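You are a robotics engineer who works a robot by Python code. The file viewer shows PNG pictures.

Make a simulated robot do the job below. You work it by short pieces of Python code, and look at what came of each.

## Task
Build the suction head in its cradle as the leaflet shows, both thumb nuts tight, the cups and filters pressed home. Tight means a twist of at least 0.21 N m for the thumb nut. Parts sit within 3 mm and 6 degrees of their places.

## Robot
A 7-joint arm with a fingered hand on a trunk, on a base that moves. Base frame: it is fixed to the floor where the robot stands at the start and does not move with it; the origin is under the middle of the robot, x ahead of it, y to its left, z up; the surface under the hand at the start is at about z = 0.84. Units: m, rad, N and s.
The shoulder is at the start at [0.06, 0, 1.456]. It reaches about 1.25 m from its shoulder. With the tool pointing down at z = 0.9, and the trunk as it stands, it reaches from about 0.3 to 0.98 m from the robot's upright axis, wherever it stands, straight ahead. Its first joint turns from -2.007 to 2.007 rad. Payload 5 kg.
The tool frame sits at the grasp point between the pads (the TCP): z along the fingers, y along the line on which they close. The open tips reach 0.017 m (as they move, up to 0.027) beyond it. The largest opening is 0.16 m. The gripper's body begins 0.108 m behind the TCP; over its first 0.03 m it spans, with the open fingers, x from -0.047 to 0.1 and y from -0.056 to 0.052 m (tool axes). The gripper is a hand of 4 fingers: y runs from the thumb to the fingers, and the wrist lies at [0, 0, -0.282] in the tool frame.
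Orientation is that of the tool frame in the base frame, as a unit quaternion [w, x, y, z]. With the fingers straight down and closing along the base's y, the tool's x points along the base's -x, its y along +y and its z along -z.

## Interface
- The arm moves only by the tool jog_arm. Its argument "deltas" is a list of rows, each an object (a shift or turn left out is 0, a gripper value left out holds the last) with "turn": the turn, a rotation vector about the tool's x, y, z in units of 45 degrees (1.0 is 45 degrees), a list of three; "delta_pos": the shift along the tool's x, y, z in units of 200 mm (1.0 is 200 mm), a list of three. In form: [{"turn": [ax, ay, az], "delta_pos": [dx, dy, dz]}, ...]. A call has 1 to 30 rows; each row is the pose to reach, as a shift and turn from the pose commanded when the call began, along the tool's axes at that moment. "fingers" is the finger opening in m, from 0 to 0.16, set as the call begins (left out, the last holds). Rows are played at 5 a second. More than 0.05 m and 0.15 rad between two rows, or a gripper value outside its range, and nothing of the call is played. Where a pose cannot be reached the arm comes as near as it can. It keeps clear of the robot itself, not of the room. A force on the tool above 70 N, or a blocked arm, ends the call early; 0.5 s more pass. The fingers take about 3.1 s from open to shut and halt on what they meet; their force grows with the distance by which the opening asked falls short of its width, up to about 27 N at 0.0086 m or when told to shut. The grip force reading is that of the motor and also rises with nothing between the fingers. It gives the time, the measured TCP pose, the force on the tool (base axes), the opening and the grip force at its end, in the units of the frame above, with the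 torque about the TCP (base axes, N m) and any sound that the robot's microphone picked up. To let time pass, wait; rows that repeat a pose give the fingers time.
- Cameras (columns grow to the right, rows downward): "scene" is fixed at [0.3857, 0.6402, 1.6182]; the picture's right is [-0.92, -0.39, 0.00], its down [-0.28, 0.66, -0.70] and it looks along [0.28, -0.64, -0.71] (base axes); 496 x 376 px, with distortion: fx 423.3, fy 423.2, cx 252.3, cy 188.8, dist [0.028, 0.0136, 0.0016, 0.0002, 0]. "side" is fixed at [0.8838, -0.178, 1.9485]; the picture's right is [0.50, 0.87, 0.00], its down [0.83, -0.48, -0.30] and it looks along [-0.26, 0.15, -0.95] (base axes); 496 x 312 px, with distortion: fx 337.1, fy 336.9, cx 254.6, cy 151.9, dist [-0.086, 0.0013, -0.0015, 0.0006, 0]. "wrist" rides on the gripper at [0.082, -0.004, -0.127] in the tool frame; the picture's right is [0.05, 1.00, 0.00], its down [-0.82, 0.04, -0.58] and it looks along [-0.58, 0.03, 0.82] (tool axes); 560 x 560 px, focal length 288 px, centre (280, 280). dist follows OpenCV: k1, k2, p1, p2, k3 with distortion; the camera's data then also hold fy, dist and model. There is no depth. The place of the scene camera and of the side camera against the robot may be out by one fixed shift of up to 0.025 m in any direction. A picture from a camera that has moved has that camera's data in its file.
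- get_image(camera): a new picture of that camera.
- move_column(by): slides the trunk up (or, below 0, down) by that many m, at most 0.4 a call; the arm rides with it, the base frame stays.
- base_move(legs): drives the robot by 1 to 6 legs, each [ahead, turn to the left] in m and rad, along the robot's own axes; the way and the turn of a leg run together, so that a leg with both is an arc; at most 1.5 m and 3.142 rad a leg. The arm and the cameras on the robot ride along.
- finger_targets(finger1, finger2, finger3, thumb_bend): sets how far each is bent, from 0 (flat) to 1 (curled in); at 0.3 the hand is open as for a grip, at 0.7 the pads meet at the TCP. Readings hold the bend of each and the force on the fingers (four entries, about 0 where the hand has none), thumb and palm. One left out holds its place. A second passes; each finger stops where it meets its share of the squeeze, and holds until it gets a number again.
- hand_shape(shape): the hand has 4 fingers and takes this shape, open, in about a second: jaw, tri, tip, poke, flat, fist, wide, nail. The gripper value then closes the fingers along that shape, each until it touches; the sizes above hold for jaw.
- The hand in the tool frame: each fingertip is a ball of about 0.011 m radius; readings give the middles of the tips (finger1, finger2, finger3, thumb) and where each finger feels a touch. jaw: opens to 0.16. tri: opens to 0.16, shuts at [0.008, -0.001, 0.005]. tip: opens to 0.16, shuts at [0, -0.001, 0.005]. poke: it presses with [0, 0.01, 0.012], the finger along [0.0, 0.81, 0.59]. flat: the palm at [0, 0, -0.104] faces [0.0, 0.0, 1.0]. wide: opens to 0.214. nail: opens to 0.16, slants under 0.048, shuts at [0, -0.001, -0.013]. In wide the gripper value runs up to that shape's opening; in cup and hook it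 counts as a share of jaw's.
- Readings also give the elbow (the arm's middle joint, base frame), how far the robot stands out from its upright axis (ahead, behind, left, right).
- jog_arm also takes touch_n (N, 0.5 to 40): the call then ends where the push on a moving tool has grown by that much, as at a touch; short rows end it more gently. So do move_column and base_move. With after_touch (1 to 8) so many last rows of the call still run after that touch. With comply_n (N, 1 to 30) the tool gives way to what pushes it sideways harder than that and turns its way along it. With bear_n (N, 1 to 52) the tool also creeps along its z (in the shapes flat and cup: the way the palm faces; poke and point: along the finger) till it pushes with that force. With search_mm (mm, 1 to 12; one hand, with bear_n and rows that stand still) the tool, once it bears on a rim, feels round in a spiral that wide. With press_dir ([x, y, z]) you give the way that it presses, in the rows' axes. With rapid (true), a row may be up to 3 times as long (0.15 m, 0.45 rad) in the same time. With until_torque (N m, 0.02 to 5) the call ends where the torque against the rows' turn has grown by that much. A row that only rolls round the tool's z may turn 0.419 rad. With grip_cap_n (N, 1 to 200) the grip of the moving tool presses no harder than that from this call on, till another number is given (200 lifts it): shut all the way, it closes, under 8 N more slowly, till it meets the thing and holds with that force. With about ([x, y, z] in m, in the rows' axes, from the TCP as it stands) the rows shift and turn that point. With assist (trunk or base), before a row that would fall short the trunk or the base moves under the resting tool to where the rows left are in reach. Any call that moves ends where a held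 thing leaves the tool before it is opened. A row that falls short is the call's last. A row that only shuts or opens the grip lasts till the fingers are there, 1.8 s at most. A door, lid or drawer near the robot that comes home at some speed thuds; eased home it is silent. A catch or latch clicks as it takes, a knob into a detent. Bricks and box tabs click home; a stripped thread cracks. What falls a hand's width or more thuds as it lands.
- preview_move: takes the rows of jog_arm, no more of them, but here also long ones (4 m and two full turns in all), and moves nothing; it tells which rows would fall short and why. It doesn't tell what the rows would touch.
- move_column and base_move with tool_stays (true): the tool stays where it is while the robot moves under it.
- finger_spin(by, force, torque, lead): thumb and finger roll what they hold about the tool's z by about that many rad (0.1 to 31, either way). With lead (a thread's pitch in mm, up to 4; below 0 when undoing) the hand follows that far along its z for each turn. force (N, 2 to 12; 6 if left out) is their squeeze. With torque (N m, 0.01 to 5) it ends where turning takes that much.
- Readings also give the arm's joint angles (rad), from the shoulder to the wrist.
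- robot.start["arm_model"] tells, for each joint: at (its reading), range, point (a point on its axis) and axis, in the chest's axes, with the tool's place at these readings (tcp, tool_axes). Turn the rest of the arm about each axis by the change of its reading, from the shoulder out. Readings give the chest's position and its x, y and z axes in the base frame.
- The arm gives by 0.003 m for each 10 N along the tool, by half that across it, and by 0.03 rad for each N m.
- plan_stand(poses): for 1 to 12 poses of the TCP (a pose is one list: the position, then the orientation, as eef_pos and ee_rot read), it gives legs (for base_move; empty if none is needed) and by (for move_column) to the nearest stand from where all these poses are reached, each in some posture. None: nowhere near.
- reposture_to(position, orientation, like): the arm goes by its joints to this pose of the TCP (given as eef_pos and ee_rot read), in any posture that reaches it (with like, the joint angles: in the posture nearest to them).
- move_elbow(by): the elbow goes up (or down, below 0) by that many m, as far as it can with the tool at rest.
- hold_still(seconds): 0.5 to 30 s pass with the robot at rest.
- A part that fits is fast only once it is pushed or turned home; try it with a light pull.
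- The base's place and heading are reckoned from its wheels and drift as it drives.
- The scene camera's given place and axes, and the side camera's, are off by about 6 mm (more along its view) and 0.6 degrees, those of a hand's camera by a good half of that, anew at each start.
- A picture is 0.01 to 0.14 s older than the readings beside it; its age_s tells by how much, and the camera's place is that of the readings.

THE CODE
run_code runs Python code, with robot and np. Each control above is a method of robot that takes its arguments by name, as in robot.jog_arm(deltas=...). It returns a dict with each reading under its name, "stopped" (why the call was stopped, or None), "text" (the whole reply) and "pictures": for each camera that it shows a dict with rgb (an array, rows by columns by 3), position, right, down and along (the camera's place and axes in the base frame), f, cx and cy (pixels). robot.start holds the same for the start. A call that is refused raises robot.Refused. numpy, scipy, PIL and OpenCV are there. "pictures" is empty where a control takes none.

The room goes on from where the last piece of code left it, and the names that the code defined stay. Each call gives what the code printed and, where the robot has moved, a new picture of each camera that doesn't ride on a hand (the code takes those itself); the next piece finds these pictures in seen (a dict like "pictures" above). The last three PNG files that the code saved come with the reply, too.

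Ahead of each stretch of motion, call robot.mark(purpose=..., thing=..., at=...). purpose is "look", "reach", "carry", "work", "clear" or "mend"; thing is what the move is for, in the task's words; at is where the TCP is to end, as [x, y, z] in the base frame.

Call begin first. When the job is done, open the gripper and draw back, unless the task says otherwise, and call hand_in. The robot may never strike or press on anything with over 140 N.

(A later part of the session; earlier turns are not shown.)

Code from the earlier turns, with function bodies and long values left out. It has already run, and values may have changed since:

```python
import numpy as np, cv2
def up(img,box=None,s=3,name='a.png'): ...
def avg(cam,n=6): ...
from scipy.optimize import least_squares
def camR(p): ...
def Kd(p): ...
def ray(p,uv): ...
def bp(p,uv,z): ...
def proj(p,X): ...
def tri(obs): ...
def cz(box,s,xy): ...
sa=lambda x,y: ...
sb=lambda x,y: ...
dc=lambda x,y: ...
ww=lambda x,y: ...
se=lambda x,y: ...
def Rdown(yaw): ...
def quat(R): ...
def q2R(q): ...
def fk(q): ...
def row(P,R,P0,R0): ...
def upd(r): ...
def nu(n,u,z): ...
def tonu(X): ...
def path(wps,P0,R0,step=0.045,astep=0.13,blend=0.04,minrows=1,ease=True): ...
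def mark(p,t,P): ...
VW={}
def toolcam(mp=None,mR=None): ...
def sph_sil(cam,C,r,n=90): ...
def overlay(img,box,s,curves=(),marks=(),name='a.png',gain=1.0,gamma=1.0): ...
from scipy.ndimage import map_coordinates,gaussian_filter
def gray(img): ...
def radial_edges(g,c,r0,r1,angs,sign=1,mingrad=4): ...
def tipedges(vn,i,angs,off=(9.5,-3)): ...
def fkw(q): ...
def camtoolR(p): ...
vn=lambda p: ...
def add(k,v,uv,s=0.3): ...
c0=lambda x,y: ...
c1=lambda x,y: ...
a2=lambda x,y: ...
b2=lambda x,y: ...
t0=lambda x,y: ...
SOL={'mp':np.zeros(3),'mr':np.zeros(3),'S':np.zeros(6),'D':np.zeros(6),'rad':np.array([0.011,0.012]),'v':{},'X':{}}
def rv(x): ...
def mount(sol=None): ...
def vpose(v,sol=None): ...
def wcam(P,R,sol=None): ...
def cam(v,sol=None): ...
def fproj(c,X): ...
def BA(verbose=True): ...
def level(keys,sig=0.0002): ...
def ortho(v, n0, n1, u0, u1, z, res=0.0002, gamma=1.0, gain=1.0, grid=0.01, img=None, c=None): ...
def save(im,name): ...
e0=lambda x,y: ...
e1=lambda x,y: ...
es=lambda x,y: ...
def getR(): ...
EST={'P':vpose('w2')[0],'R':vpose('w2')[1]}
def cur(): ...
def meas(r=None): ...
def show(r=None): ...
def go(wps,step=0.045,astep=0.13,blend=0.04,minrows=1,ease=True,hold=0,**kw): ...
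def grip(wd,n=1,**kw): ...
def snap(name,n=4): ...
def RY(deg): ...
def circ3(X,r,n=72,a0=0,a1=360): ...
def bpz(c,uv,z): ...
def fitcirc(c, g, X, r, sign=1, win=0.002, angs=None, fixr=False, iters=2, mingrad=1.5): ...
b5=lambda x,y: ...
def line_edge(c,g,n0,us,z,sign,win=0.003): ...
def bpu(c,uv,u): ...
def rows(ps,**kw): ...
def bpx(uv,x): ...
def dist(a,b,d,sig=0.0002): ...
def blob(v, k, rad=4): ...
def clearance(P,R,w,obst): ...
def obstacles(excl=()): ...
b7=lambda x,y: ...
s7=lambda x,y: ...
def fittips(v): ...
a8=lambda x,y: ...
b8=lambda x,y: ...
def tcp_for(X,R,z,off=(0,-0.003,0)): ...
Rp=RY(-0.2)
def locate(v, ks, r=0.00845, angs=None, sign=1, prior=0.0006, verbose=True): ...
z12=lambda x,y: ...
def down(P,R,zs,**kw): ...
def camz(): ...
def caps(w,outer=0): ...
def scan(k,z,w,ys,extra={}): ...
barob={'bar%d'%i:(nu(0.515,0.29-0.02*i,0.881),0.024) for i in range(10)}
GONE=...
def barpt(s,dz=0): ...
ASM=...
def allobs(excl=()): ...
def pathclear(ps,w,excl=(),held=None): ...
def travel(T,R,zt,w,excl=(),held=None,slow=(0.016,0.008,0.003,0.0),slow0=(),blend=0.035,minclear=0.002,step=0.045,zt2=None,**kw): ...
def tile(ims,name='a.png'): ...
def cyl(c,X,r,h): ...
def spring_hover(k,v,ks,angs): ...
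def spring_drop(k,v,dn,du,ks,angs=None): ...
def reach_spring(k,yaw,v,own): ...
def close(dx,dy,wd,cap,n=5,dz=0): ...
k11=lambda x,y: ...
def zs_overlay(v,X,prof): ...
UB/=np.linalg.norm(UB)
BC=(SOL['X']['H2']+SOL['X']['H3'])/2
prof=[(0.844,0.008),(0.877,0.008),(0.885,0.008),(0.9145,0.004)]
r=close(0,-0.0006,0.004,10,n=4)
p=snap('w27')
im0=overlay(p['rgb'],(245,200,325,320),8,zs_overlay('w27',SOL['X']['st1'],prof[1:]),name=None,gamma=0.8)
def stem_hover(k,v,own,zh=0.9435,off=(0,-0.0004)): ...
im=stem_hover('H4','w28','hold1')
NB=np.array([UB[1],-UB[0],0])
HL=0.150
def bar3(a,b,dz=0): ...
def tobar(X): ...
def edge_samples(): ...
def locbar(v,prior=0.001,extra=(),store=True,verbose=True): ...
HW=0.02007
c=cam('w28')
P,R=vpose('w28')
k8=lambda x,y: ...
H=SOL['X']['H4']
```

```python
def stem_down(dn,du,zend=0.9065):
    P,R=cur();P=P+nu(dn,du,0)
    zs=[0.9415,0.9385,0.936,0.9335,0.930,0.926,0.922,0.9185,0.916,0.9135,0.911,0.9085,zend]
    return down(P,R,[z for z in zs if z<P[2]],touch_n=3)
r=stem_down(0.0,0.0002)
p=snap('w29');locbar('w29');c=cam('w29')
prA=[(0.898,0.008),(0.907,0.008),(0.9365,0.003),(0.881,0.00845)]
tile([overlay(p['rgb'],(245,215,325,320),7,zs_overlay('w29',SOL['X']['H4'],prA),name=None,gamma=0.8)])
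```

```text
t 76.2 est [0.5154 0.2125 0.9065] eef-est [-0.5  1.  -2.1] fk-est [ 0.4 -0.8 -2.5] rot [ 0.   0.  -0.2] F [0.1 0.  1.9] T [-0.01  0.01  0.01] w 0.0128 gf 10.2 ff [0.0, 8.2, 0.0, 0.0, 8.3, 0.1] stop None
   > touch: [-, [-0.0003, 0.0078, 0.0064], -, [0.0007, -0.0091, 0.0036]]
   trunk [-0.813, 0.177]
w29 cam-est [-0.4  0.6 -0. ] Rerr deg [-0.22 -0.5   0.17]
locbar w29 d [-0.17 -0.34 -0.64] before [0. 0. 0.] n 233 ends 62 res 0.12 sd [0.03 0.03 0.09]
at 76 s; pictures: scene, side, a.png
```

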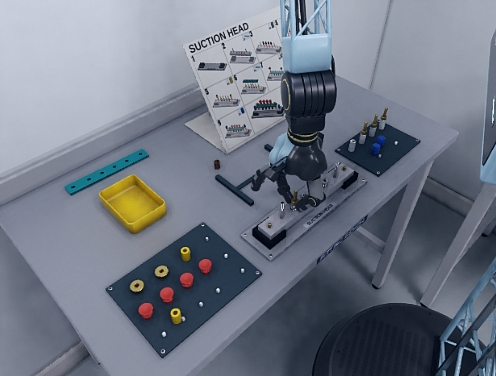

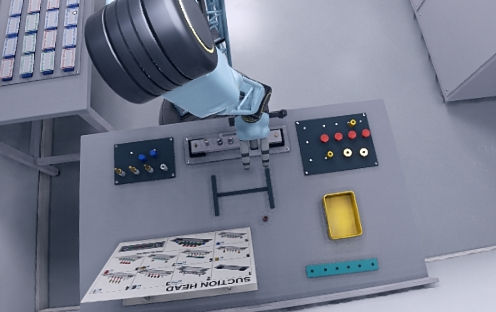

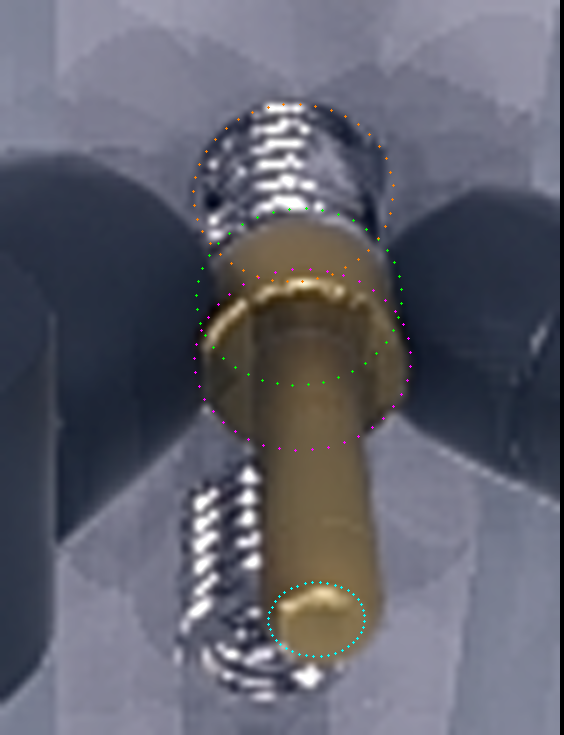

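```python
def release(wd,n=3,**kw):
    P,R=cur();return rows([(P,R)]*n,fingers=wd,**kw)
def stem_release(k,v):
    mark('clear','stem in spring '+k[1],EST['P']);release(0.027)
    p=snap(v);locbar(v);H=SOL['X'][k];ASM['C'+k[1]]=(np.r_[H[:2],0.907],0.008);ASM['P'+k[1]]=(np.r_[H[:2],0.937],0.004)
    return overlay(p['rgb'],(245,215,325,320),6,zs_overlay(v,H,prA),name=None,gamma=0.8)
def reach_stem(k,v,own):
    R=RY(0);X=SOL['X'][k];T=tcp_for(X,R,0.887,(0,0.0008));mark('reach','stem',T)
    travel(T,R,0.978,0.027,excl=['S'+own],fingers=0.027,slow=(0.03,0.016,0.007,0.002,0.0),blend=0.025)
    p=snap(v)
    return overlay(p['rgb'],(245,215,325,320),6,zs_overlay(v,X,[(0.844,0.008),(0.877,0.008),(0.886,0.008),(0.915,0.003)]),name=None,gamma=0.8)
a=stem_release('H4','w30');b=reach_stem('st2','w31','4');tile([a,b])
```

```text
t 78.0 est [0.5154 0.2125 0.9065] eef-est [-0.5  0.8 -2.6] fk-est [ 2.1 -1.2 -2.7] rot [ 0.   0.  -0.2] F [-0.6  0.2  0. ] T [ 0.02 -0.02  0.  ] w 0.0286 gf 0.1 ff [0.0, 0.0, 0.0, 0.0, 0.0, 0.0] stop None
   > mean force: [-0.12, -0.08, 0.81]
   trunk [-0.813, 0.177]
w30 cam-est [-0.3  0.5 -0.5] Rerr deg [-0.22 -0.48  0.16]
locbar w30 d [-0.08 -0.5  -1.21] before [0. 0. 0.] n 236 ends 60 res 0.19 sd [0.03 0.03 0.09]
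rows 16 clear (np.float64(0.0026999999999999837), 'st2c', 0, 13)
t 81.6 est [ 0.5683 -0.1378  0.887 ] eef-est [ 0.2  1.1 -0.7] fk-est [ 0.8 -0.2 -2.1] rot [0. 0. 0.] F [ 0.3 -0.1 -0.4] T [-0.02 -0.01  0.03] w 0.0283 gf 0.0 ff [0.1, 0.1, 0.0, 0.1, 0.1, 0.1] stop None
   trunk [-0.813, 0.177]
w31 cam-est [ 1.1 -0.2  0.4] Rerr deg [-0.15 -0.48 -0.2 ]
at 82 s; pictures: scene, side, a.png
```

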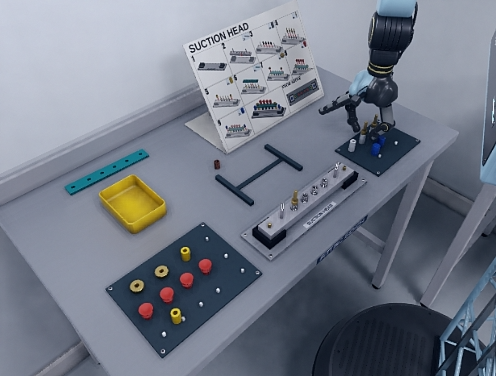

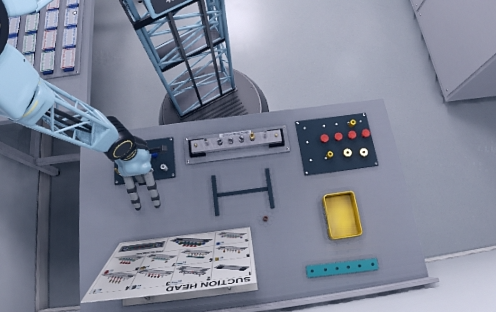

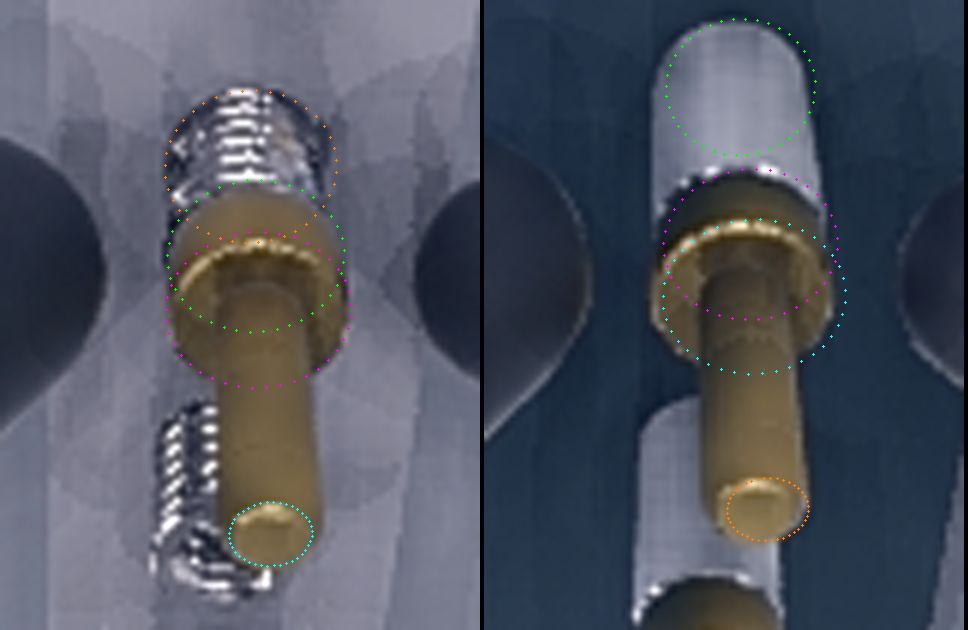

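```python
def stem_fit(v,k):
    img=VW[v]['rgb'].astype(np.float32);m=(img[:,:,0]-img[:,:,2])/(img.sum(2)/3+10);c=cam(v);P,R=vpose(v);H=SOL['X'][k]
    m=np.clip((m-0.05)/0.3,0,1)
    def cx(y0,y1):
        w=m[y0:y1,268:312];return (w*np.arange(268,312)).sum()/w.sum(),(y0+y1-1)/2,w.sum()/(y1-y0)
    col=m[235:320,283:293].mean(1);y0=235+np.argmax(col>0.5);col2=m[235:320,288:294].mean(1);y1=319-np.argmax(col2[::-1]>0.5)
    y0f=235+(1-col[:y0-235+3]).sum()-0.5;y1f=y1-3+col2[y1-235-3:].sum()-0.5
    a=cx(y0+5,y0+9);b=cx(y1-14,y1-6)
    # collar bottom near edge and pin top far edge, stem upright in u
    zc=P[2]-0.0078
    A=bpz(c,(a[0],y0f+13.0),zc)[0];B=bpz(c,(b[0],y1f-6.0),zc+0.0385)[0]
    A=tobar(A)-tobar(H);B=tobar(B)-tobar(H);tip=A[0]+(A[0]-B[0])*0.030/0.0385
    print('stem',v,'y',round(y0f,1),round(y1f,1),'w',round(a[2],1),round(b[2],1),'collar',np.round(A[:2]*1e3,2),'pin',np.round(B[:2]*1e3,2),'tip n',round(tip*1e3,2))
stem_fit('w28','H4');stem_fit('w29','H4')
def stem_carry(st,k,v,dy,dx=0):
    r=close(dx,dy,0.004,10,n=4)
    assert r['finger forces'][1]>4
    GONE.add(st);ASM['hold'+st]=(np.r_[SOL['X'][st][:2],0.877],0.008)
    H=SOL['X'][k];T=tcp_for(H,Rp,0.9435,(0,-0.0004));mark('carry','stem through spring '+k[1],np.r_[T[:2],0.9065])
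    travel(T,Rp,0.992,0.014,held=(0.004,0.040),excl=['hold'+st],slow0=(0.003,0.01,0.022,0.04),blend=0.03)
    p=snap(v);locbar(v);stem_fit(v,k);P,R=vpose(v)
    pr=[(P[2]-0.0078-0.029,0.004),(P[2]+0.0012,0.008),(0.898,0.0075),(P[2]+0.0307,0.003)]
    tile([overlay(p['rgb'],(255,200,315,315),8,zs_overlay(v,H,pr),name=None,gamma=0.8)])
stem_carry('st2','H3','w32',-0.0003)
```

```text
stem w28 y 247.0 308.6 w 20.1 16.0 collar [ 0.57 -2.19] pin [ 0.69 -0.52] tip n 0.48
stem w29 y 247.1 309.1 w 21.0 16.2 collar [ 0.49 -1.7 ] pin [0.29 0.06] tip n 0.64
t 83.7 est [ 0.568  -0.1378  0.887 ] eef-est [ 0.7  1.3 -0.7] fk-est [ 1.1 -0.2 -2.1] rot [0. 0. 0.] F [0.5 0.4 0.4] T [-0.05 -0.01  0.  ] w 0.012 gf 10.2 ff [0.0, 9.1, 0.1, 0.1, 8.7, 0.0] stop None
   > mean force: [0.53, -0.1, 0.02]
   > touch: [-, [0.0019, 0.0072, 0.0058], -, [0.0012, -0.0089, 0.0038]]
   trunk [-0.813, 0.177]
rows 16 clear (np.float64(0.005585892520346136), 'S3', 'held', 15)
t 87.2 est [0.5153 0.1763 0.9435] eef-est [-0.3  1.6 -1.1] fk-est [-0.  -0.4 -4. ] rot [ 0.   0.  -0.2] F [-0.2 -0.1  0.2] T [-0.01 -0.01 -0.03] w 0.0116 gf 10.1 ff [0.0, 8.5, 0.0, 0.0, 8.5, 0.0] stop None
   > touch: [-, [0.0015, 0.0076, 0.006], -, [0.0011, -0.009, 0.0036]]
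   trunk [-0.813, 0.177]
w32 cam-est [ 0.5  0.8 -0.8] Rerr deg [ 0.06 -0.27  0.08]
locbar w32 d [ 0.21  0.02 -0.88] before [0. 0. 0.] n 178 ends 26 res 0.1 sd [0.14 0.35 0.26]
stem w32 y 244.3 305.0 w 21.5 15.8 collar [0.52 0.26] pin [1.15 2.37] tip n 0.02
at 87 s; pictures: scene, side, a.png
```

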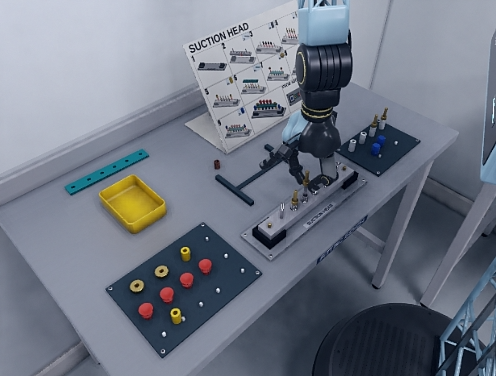

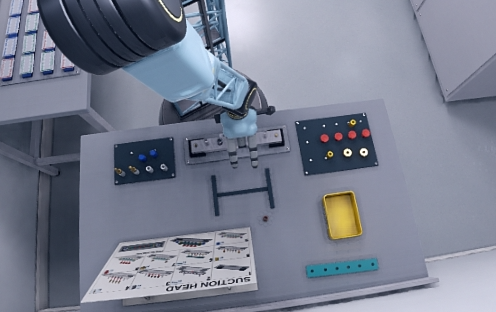

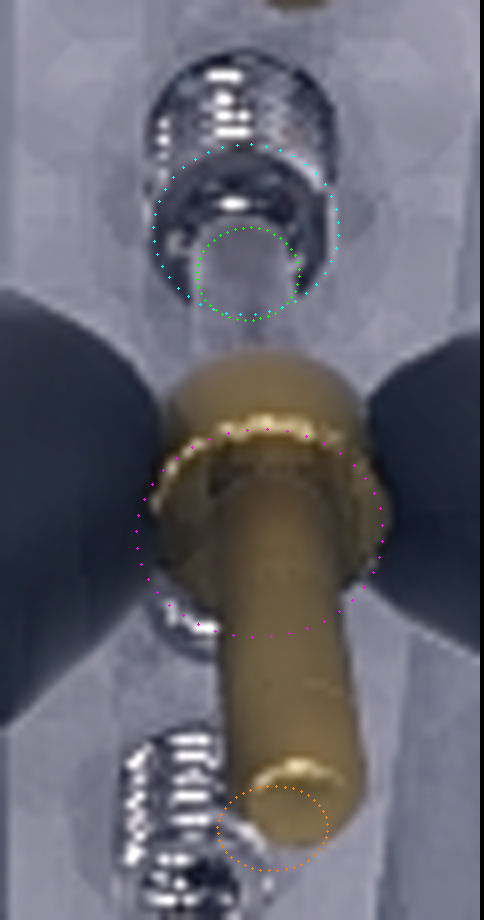

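```python
def stem_down(dn,du,zend):
    P,R=cur();P=P+nu(dn,du,0)
    zs=zend+np.array([0.0335,0.031,0.0285,0.026,0.022,0.018,0.014,0.011,0.0085,0.006,0.0035,0.0015,0])
    return down(P,R,[z for z in zs if z<P[2]],touch_n=3)
r=stem_down(-0.0001,-0.0004,0.909)
if not r['stopped'] or r['eef_pos'][2]<0.910:
    a=stem_release('H3','w33');b=reach_stem('st3','w34','3');tile([a,b])
```

```text
t 90.1 est [0.5152 0.1759 0.909 ] eef-est [-0.2  1.7 -0.6] fk-est [-0.1 -1.1 -4.7] rot [ 0.   0.  -0.2] F [-0.2  0.4  0.3] T [ 0.01  0.01 -0.02] w 0.0116 gf 10.3 ff [0.0, 8.7, 0.0, 0.0, 8.4, 0.0] stop None
   > touch: [-, [0.0019, 0.0059, 0.0057], -, [0.0016, -0.0098, 0.0036]]
   trunk [-0.813, 0.177]
t 91.9 est [0.5152 0.1759 0.909 ] eef-est [-0.2  1.6 -0.7] fk-est [ 1.3 -0.9 -4.9] rot [ 0.   0.  -0.2] F [ 0.5 -0.6 -0.3] T [ 0.01  0.02 -0.01] w 0.0265 gf 0.1 ff [0.0, 0.0, 0.0, 0.1, 0.0, 0.1] stop None
   > mean force: [0.01, -0.19, -0.24]
   trunk [-0.813, 0.177]
w33 cam-est [0.4 2.3 0.1] Rerr deg [ 0.02 -0.32  0.06]
locbar w33 d [0.11 0.69 0.13] before [0. 0. 0.] n 185 ends 27 res 0.18 sd [0.13 0.32 0.19]
rows 16 clear (np.float64(0.0026999999999999837), 'st3c', 0, 13)
t 95.6 est [ 0.5683 -0.1863  0.887 ] eef-est [1.3 1.8 0.4] fk-est [ 0.6 -0.7 -3.4] rot [0. 0. 0.] F [-0.3  0.6 -0.9] T [-0.02  0.02 -0.01] w 0.0265 gf 0.1 ff [0.0, 0.0, 0.0, 0.0, 0.0, 0.1] stop None
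   trunk [-0.813, 0.177]
w34 cam-est [0.5 1.9 1.2] Rerr deg [ 0.17 -0.31 -0.12]
at 96 s; pictures: scene, side, a.png
```

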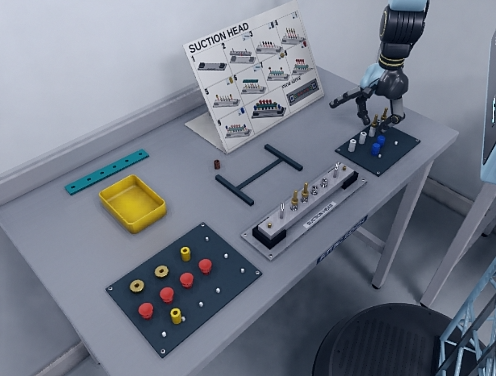

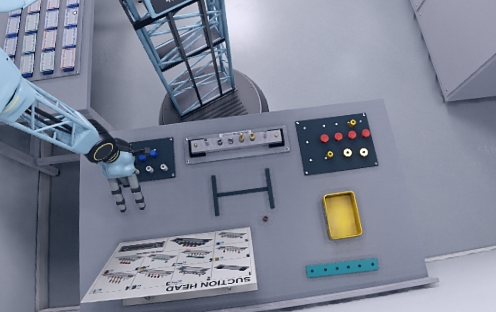

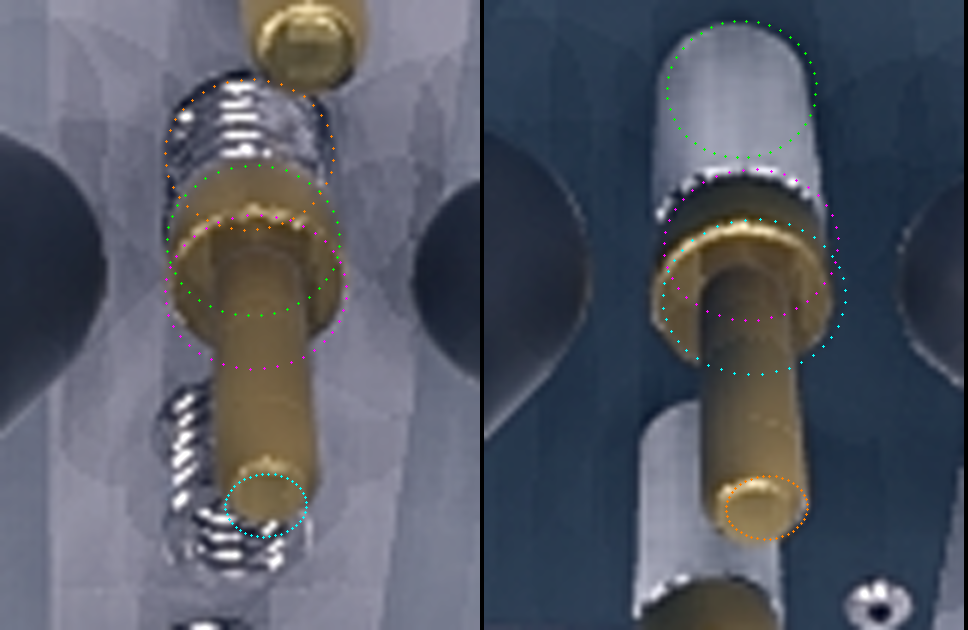

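```python
stem_carry('st3','H2','w35',-0.0003)
```

```text
t 97.5 est [ 0.568  -0.1863  0.887 ] eef-est [1.5 1.6 0.1] fk-est [ 0.9 -0.7 -3.4] rot [0. 0. 0.] F [-0.7 -0.2  0.3] T [0.02 0.02 0.  ] w 0.0122 gf 9.7 ff [0.1, 8.5, 0.1, 0.1, 9.0, 0.0] stop None
   > mean force: [-0.6, 0.33, -0.11]
   > touch: [-, [0.0006, 0.0075, 0.0065], -, [0.0007, -0.0079, 0.0034]]
   trunk [-0.813, 0.177]
rows 17 clear (np.float64(0.005541085249441524), 'S2', 'held', 16)
t 101.2 est [0.5151 0.1403 0.9435] eef-est [-1.3  1.5 -0.7] fk-est [-0.1 -0.3 -4.8] rot [ 0.   0.  -0.2] F [0.1 0.1 0. ] T [0.04 0.03 0.01] w 0.0123 gf 10.1 ff [0.0, 8.4, 0.0, 0.0, 8.5, 0.0] stop None
   > touch: [-, [0.001, 0.0084, 0.006], -, [0.0028, -0.0073, 0.004]]
   trunk [-0.813, 0.177]
w35 cam-est [-0.9  0.2 -0.9] Rerr deg [ 0.11 -0.27  0.07]
locbar w35 d [-0.46 -0.35 -0.4 ] before [0. 0. 0.] n 152 ends 24 res 0.12 sd [0.12 0.31 0.28]
stem w35 y 244.9 305.0 w 21.0 15.8 collar [ 0.86 -0.42] pin [1.22 2.03] tip n 0.57
at 101 s; pictures: scene, side, a.png
```

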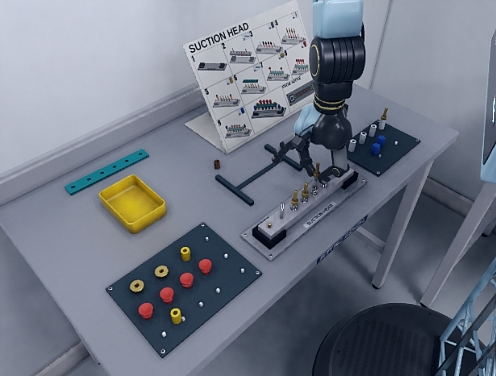

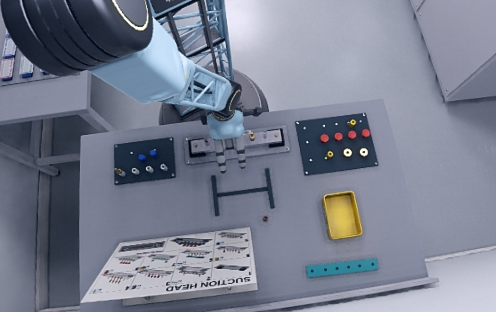

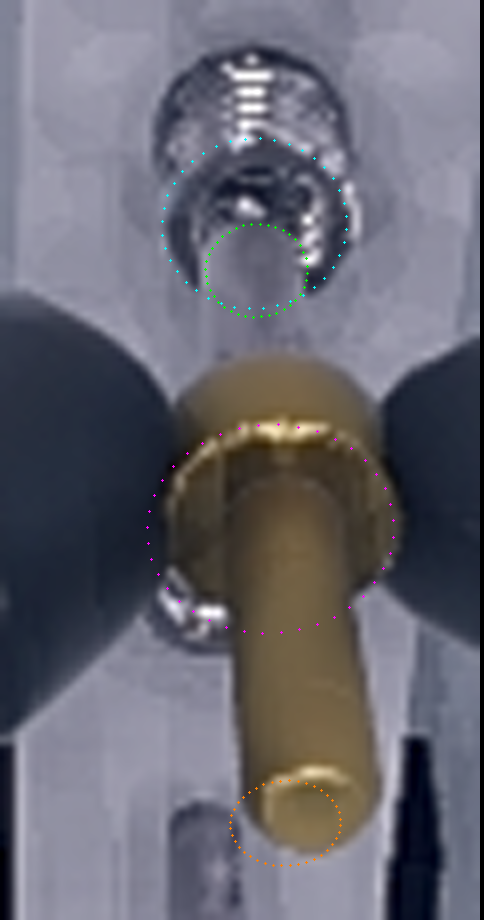

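```python
r=stem_down(-0.0004,-0.0002,0.909)
if not r['stopped'] or r['eef_pos'][2]<0.910:
    a=stem_release('H2','w36');b=reach_stem('st4','w37','2');tile([a,b])
```

```text
t 104.1 est [0.5147 0.1401 0.909 ] eef-est [ 0.4  2.5 -0.9] fk-est [ 0.6 -0.2 -3.2] rot [ 0.   0.  -0.2] F [ 0.5 -0.5  0.6] T [-0.03  0.03  0.  ] w 0.0123 gf 9.6 ff [0.0, 8.4, 0.0, 0.0, 8.6, 0.1] stop None
   > touch: [-, [0.0024, 0.0081, 0.0058], -, [0.0018, -0.0076, 0.0037]]
   trunk [-0.813, 0.177]
t 106.1 est [0.5147 0.1401 0.909 ] eef-est [ 0.3  2.5 -0.6] fk-est [ 0.5 -0.4 -3.1] rot [ 0.   0.  -0.2] F [-0.1  0.7 -0.1] T [-0.01 -0.02  0.  ] w 0.0289 gf 0.1 ff [0.0, 0.0, 0.1, 0.0, 0.0, 0.1] stop None
   > mean force: [0.02, 0.17, 0.0]
   trunk [-0.813, 0.177]
w36 cam-est [ 1.5  1.2 -0.1] Rerr deg [ 0.13 -0.38  0.08]
locbar w36 d [ 0.31  0.03 -0.32] before [0. 0. 0.] n 161 ends 24 res 0.19 sd [0.11 0.27 0.19]
rows 16 clear (np.float64(0.0026999999999999837), 'st4c', 0, 13)
t 109.7 est [ 0.5681 -0.2345  0.887 ] eef-est [ 0.2  0.8 -0.9] fk-est [ 0.9  0.2 -2.5] rot [0. 0. 0.] F [ 0.3 -0.2  0. ] T [-0.01  0.01 -0.03] w 0.0289 gf 0.1 ff [0.0, 0.0, 0.0, 0.1, 0.0, 0.0] stop None
   trunk [-0.813, 0.177]
w37 cam-est [ 1.1 -0.1 -0.3] Rerr deg [ 0.12 -0.32 -0.15]
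at 110 s; pictures: scene, side, a.png
```

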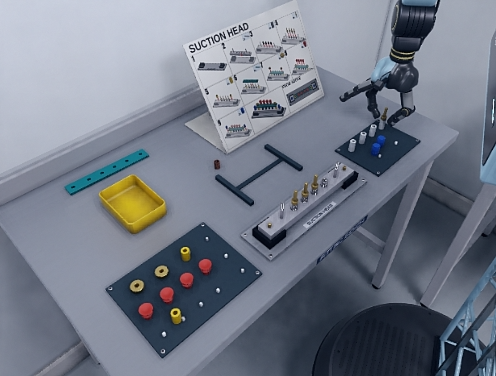

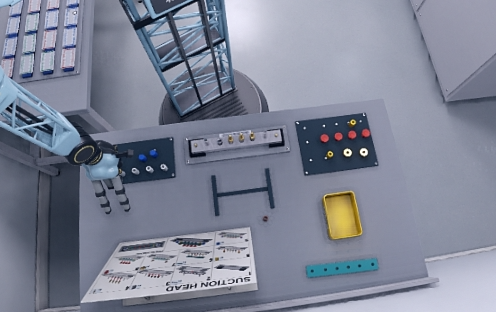

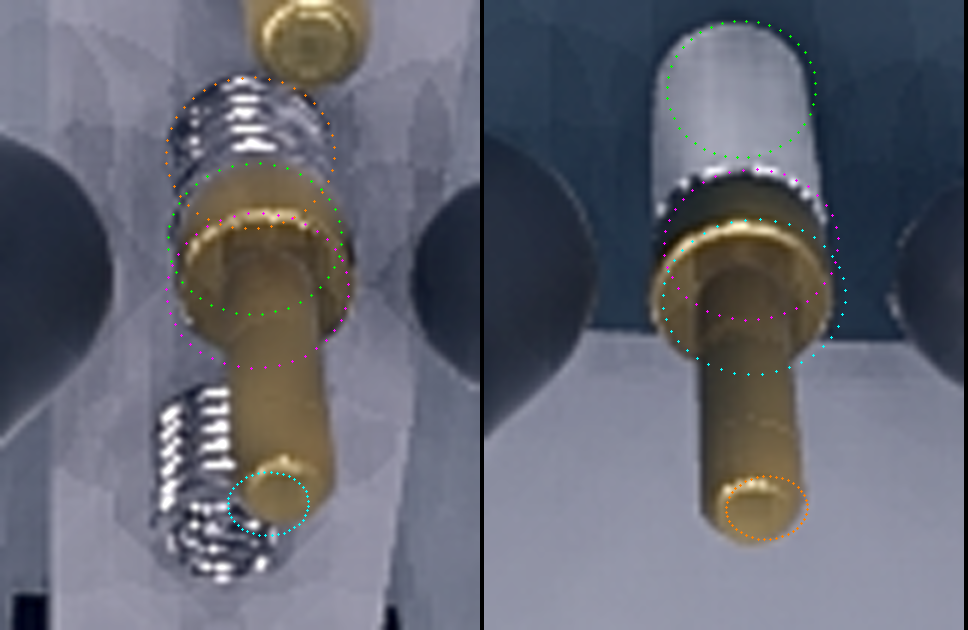

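```python
stem_carry('st4','H1','w38',-0.0003)
```

```text
t 111.9 est [ 0.5678 -0.2345  0.887 ] eef-est [ 0.4  0.7 -0.7] fk-est [ 2.1 -0.5 -1.5] rot [0. 0. 0.] F [ 0.1 -0.8  0.6] T [ 0.01  0.01 -0.03] w 0.0111 gf 9.3 ff [0.1, 8.9, 0.0, 0.1, 9.3, 0.0] stop None
   > mean force: [-0.37, -0.02, -0.17]
   > touch: [-, [0.0022, 0.0069, 0.0068], -, [0.0022, -0.0081, 0.0049]]
   trunk [-0.813, 0.177]
rows 17 clear (np.float64(0.005521811611643335), 'S1', 'held', 16)
t 115.8 est [0.515  0.1043 0.9435] eef-est [ 0.9  2.3 -0.5] fk-est [ 0.9  0.1 -2.7] rot [ 0.   0.  -0.2] F [ 0.2 -0.6 -0.1] T [-0.02  0.    0.01] w 0.0111 gf 9.8 ff [0.0, 8.7, 0.0, 0.0, 8.7, 0.0] stop None
   > touch: [-, [0.0016, 0.0079, 0.0062], -, [0.0025, -0.0084, 0.0038]]
   trunk [-0.813, 0.177]
w38 cam-est [ 1.1  0.7 -1. ] Rerr deg [ 0.12 -0.27  0.03]
locbar w38 d [ 0.7   0.17 -0.02] before [0. 0. 0.] n 132 ends 31 res 0.11 sd [0.1  0.26 0.28]
stem w38 y 244.1 304.3 w 21.8 16.7 collar [1.82 0.62] pin [1.94 2.9 ] tip n 1.73
at 116 s; pictures: scene, side, a.png
```

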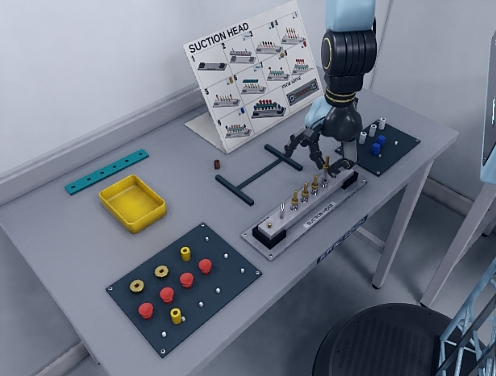

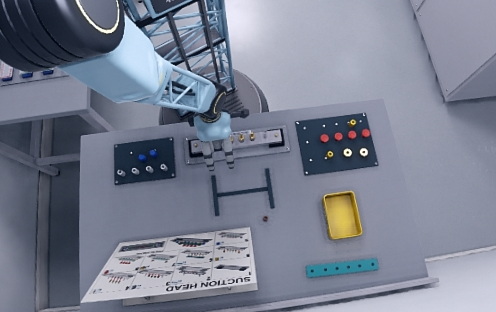

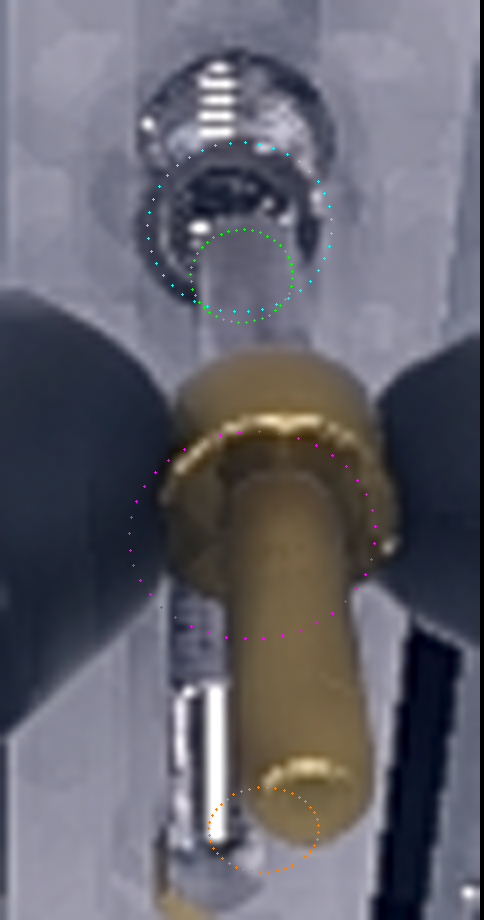

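```python
r=stem_down(-0.0013,-0.0009,0.909)
if not r['stopped'] or r['eef_pos'][2]<0.910:
    a=stem_release('H1','w39');c=cam('w39')
    b=overlay(VW['w39']['rgb'],(220,0,380,380),3,[fproj(c,circ3(np.r_[SOL['X'][k][:2],0.9365],0.003,24)) for k in ['H1','H2','H3','H4']],name=None,gamma=0.8)
    tile([a,b])
scan('sp1',0.872,0.028,range(-60,61,10));scan('sp2',0.872,0.028,range(-60,61,10))
```

```text
t 118.8 est [0.5137 0.1034 0.909 ] eef-est [ 0.5  1.3 -0.8] fk-est [ 0.8 -1.6 -5.3] rot [ 0.   0.  -0.2] F [ 0.2  1.2 -0.7] T [-0.01 -0.01 -0.01] w 0.0111 gf 10.2 ff [0.1, 9.0, 0.1, 0.1, 8.4, 0.0] stop None
   > touch: [-, [0.0018, 0.0082, 0.0063], -, [0.0028, -0.0078, 0.0037]]
   trunk [-0.813, 0.177]
t 120.6 est [0.5137 0.1034 0.909 ] eef-est [ 0.4  1.3 -0.7] fk-est [ 0.8 -1.6 -5.3] rot [ 0.   0.  -0.2] F [ 0.5  0.2 -0.5] T [0.02 0.01 0.02] w 0.0268 gf 0.0 ff [0.0, 0.0, 0.0, 0.1, 0.0, 0.0] stop None
   > mean force: [0.36, -0.01, -0.02]
   trunk [-0.813, 0.177]
w39 cam-est [ 0.4  0.7 -0.1] Rerr deg [ 0.12 -0.34  0.07]
locbar w39 d [ 0.22 -0.43 -0.84] before [0. 0. 0.] n 135 ends 23 res 0.1 sd [0.1  0.23 0.2 ]
sp1 -60:3.7(peg7,0) -50:4.2(peg7,0) -40:5.2(peg7,0) -30:6.5(peg7,0) -20:7.9(cup1,2) -10:4.1(cup1,2) 0:1.8(cup1,2) 10:1.3(cup1,2) 20:2.7(cup1,2) 30:5.9(cup1,2) 40:10.2(cup1,2) 50:12.7(peg7,2) 60:10.9(peg7,2)
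sp2 -60:0.5(cup1,4) -50:0.4(cup1,4) -40:-2.8(cup3,0) -30:-6.8(cup3,0) -20:-8.8(cup3,0) -10:-8.5(cup3,0) 0:-5.9(cup3,0) 10:-1.6(cup3,0) 20:2.7(cup4,0) 30:-0.1(cup4,0) 40:-0.8(cup4,0) 50:0.8(cup4,0) 60:4.3(cup4,1)
at 121 s; pictures: scene, side, a.png
```

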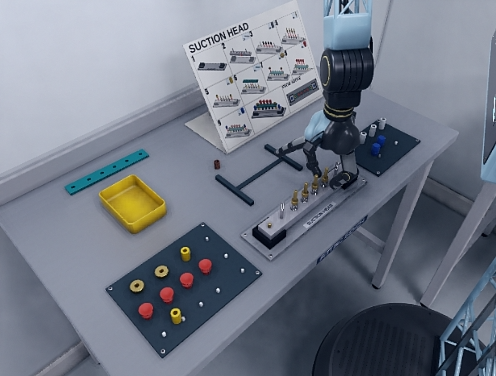

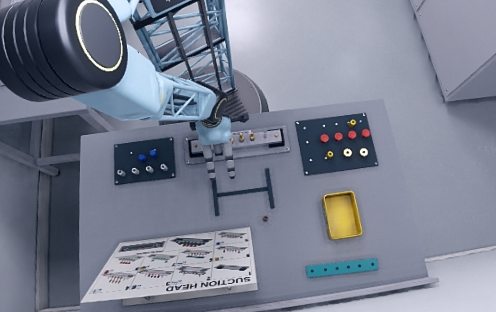

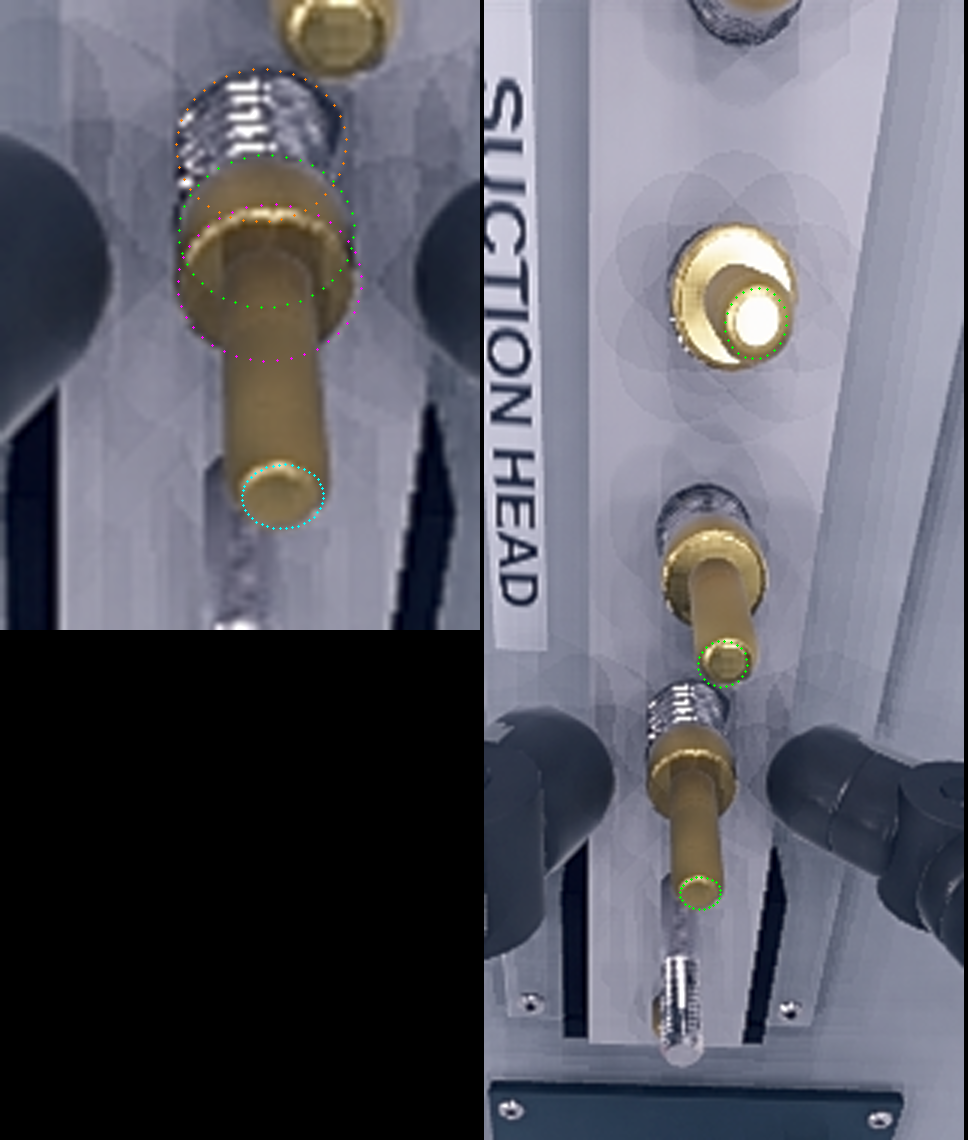

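```python
scan('sp2',0.873,0.028,list(range(-110,-50,10))+[15,20,25]+list(range(55,101,5)))
ims=[]
for v,s in [('w23',0.096),('w28',0.096),('w11',-0.096),('w39',-0.096)]:
    c=cam(v);X=bar3(0,s,0.049);uv=fproj(c,bar3(0,s,0.03))[0].astype(int)
    ims.append(overlay(VW[v]['rgb'],(uv[0]-16,uv[1]-45,uv[0]+18,uv[1]+40),9,[fproj(c,circ3(X,0.003,24)),(fproj(c,circ3(bar3(0,s,0),0.004,24)),1)],name=None,gamma=0.8))
tile(ims)
c=cam('w8');X,r,E,e=fitcirc(c,gray(VW['w8']['rgb']),SOL['X']['sp1'],0.0047,1,0.0015);print(r,e)
```

```text
sp2 -110:5.9(peg5,0) -100:7.1(peg5,0) -90:3.3(cup1,5) -80:1.3(cup1,5) -70:4.8(peg6,2) -60:1.5(cup1,4) 15:1.3(cup3,0) 20:3.2(cup4,0) 25:1.6(cup4,0) 55:2.9(cup4,0) 60:4.9(cup4,0) 65:7.1(peg5,2) 70:7.5(peg5,2) 75:8.0(peg5,2) 80:7.6(peg6,0) 85:6.5(peg6,0) 90:5.5(peg6,0) 95:4.9(peg6,0) 100:4.5(peg6,0)
0.00445634497865 0.05049741136081307
at 121 s; pictures: a.png
```

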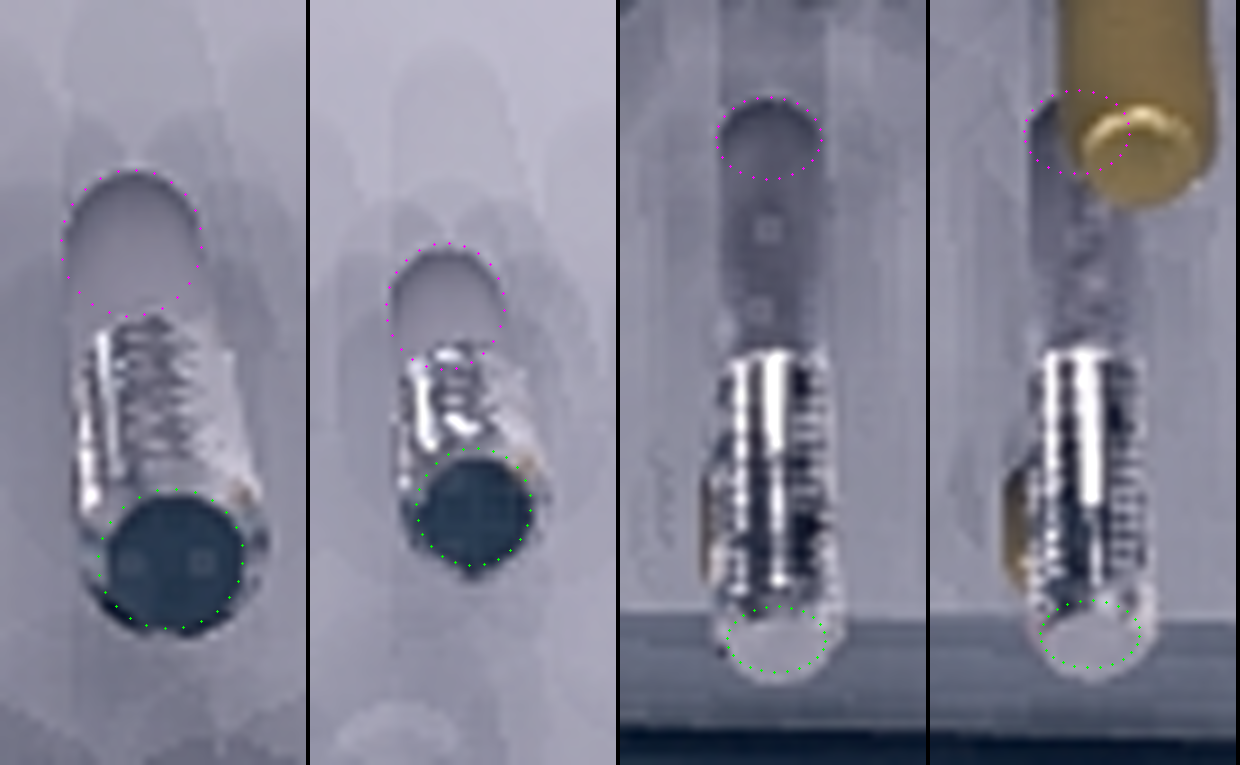

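```python
ASM['studL']=(bar3(0,0.096,0.0497),0.0045);ASM['studR']=(bar3(0,-0.096,0.0497),0.0045)
def reach(k,yaw,z,w,v,thing,prof,excl=(),zt=0.978,box=(235,210,335,305),s=6,off=(0,0),**kw):
    R=RY(yaw);X=SOL['X'][k];T=tcp_for(X,R,z,off);mark('reach',thing,T)
    travel(T,R,zt,w,excl=[k]+list(excl),fingers=w,blend=0.028,**kw)
    p=snap(v)
    return overlay(p['rgb'],box,s,zs_overlay(v,X,prof),name=None,gamma=0.8)
spprof=[(0.8718,0.009),(0.844,0.009),(0.8718,0.0045)]
tile([reach('sp1',-24,0.872,0.028,'w40','yellow spacer',spprof,excl=['S1'])])
```

```text
rows 16 clear (np.float64(-0.004590181623095202), 'yt3_0', 5, 15)
Traceback (most recent call last):
  File "code58", line 9, in <module>
    tile([reach('sp1',-24,0.872,0.028,'w40','yellow spacer',spprof,excl=['S1'])])
          ~~~~~^^^^^^^^^^^^^^^^^^^^^^^^^^^^^^^^^^^^^^^^^^^^^^^^^^^^^^^^^^^^^^^^
  File "code58", line 5, in reach
    travel(T,R,zt,w,excl=[k]+list(excl),fingers=w,blend=0.028,**kw)
    ~~~~~~^^^^^^^^^^^^^^^^^^^^^^^^^^^^^^^^^^^^^^^^^^^^^^^^^^^^^^^^^
  File "code33", line 28, in travel
    assert c[0]>minclear
           ^^^^^^^^^^^^^
AssertionError
at 121 s; pictures: none, as the robot has not moved
```

```python
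def scan(k,z,w,ys,excl=()):
    X=SOL['X'][k];ob=allobs([k]+list(excl));ob.update(barob);o=[]
    for y in ys:
        c=clearance(tcp_for(X,RY(y),z,(0,0)),RY(y),w,ob);o.append('%d:%.1f(%s,%d)'%(y,c[0]*1e3,c[1],c[2]))
    print(k,' '.join(o))
OUTER=1
scan('sp1',0.872,0.028,range(-70,71,5));scan('sp2',0.873,0.028,range(55,91,5))
```

```text
sp1 -70:2.9(peg7,0) -65:2.9(peg7,0) -60:3.0(peg7,0) -55:3.2(peg7,0) -50:3.4(peg7,0) -45:3.8(peg7,0) -40:4.3(peg7,0) -35:1.3(yt1_0,6) -30:-1.9(yt2_0,6) -25:-4.1(yt3_0,6) -20:-5.3(yt4_0,6) -15:-5.8(yt5_0,6) -10:-5.7(yt6_0,6) -5:-5.0(yt7_0,6) 0:-3.4(yt8_0,6) 5:-4.6(yt3_0,4) 10:-5.1(yt4_0,4) 15:-5.3(yt6_0,4) 20:-5.1(yt7_0,4) 25:-4.1(yt8_0,4) 30:-2.1(yt9_0,4) 35:1.0(yt0_3,4) 40:6.7(yt0_3,4) 45:12.2(cup1,2) 50:13.8(peg7,2) 55:12.8(peg7,2) 60:6.6(nut2,7) 65:3.0(nut2,7) 70:3.0(nut2,7)
sp2 55:3.9(cup4,0) 60:5.5(cup4,1) 65:7.5(cup4,1) 70:8.3(peg5,2) 75:8.9(peg5,2) 80:8.2(peg6,0) 85:7.1(peg6,0) 90:6.2(peg6,0)
at 121 s; pictures: none, as the robot has not moved
```

```python
tile([reach('sp1',48,0.872,0.028,'w40','yellow spacer',spprof,excl=['S1'])])
```

```text
rows 16 clear (np.float64(0.0033989886030566345), 'C1', 0, 0)
t 124.6 est [0.5993 0.4605 0.872 ] eef-est [0.1 1.5 0.4] fk-est [ 0.8 -1.6 -2.1] rot [ 0.  0. 48.] F [-0.9  0.5 -0.5] T [ 0.    0.02 -0.02] w 0.0273 gf 0.1 ff [0.1, 0.0, 0.0, 0.0, 0.0, 0.0] stop None
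   trunk [-0.813, 0.177]
w40 cam-est [ 1.   1.1 -0.1] Rerr deg [-0.03 -0.44 -0.05]
at 125 s; pictures: scene, side, a.png
```

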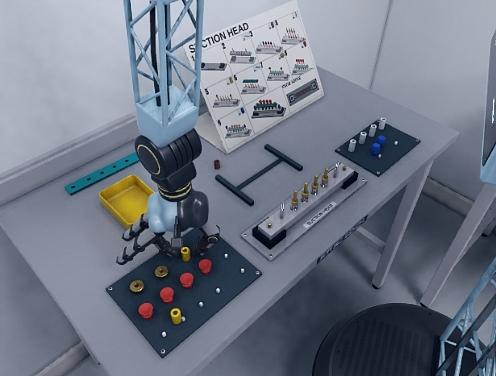

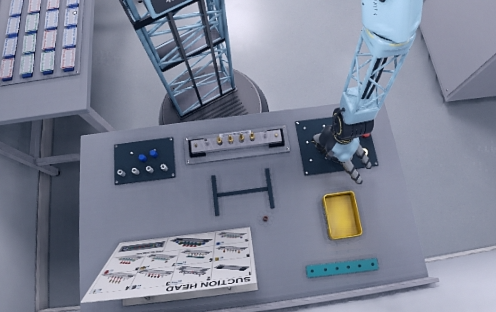

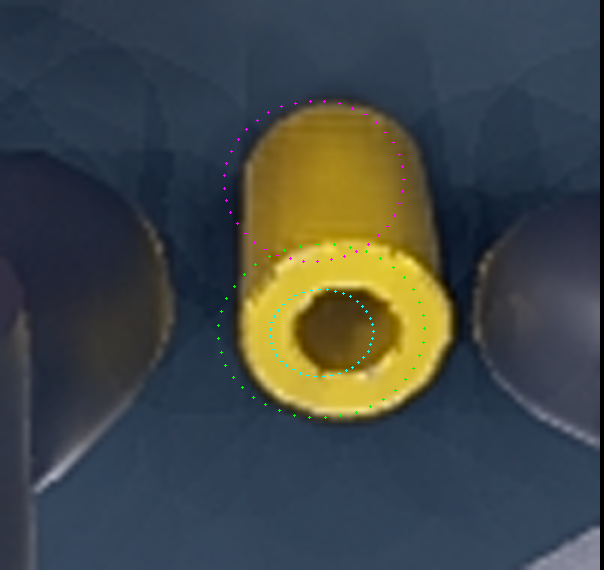

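```python
c=cam('w40');img=VW['w40']['rgb'].astype(np.float32)
X,r,E,e=fitcirc(c,gray(img),SOL['X']['sp1']+VW['w40']['R']@np.array([0,0.002,0]),0.0045,1,0.0015,iters=3);print(tonu(X-SOL['X']['sp1'])*1e3,r,e);add('sp1','w40',fproj(c,X)[0],0.25)
for k in ['cup1','cup2']:
    X,r,E,e=fitcirc(c,img[:,:,0],SOL['X'][k],0.013,-1,0.003,iters=3);print(k,tonu(X-SOL['X'][k])*1e3,r,len(E),e)
overlay(VW['w40']['rgb'],(0,0,560,400),2,[fproj(c,np.array([SOL['X'][k] for k in SOL['X'] if k.startswith(('tA','cup','nut','sp','railL'))]))],name='a.png',gamma=0.7)
```

```text
[1.1435 1.8148 0.0096] 0.004490255920827617 0.10100642930399584
cup1 [1.065  1.7123 0.    ] 0.013043044019534369 60 0.03115436998955487
cup2 [1.0714 1.9515 0.    ] 0.013042830795663802 60 0.025809906576748465
at 125 s; pictures: a.png
```

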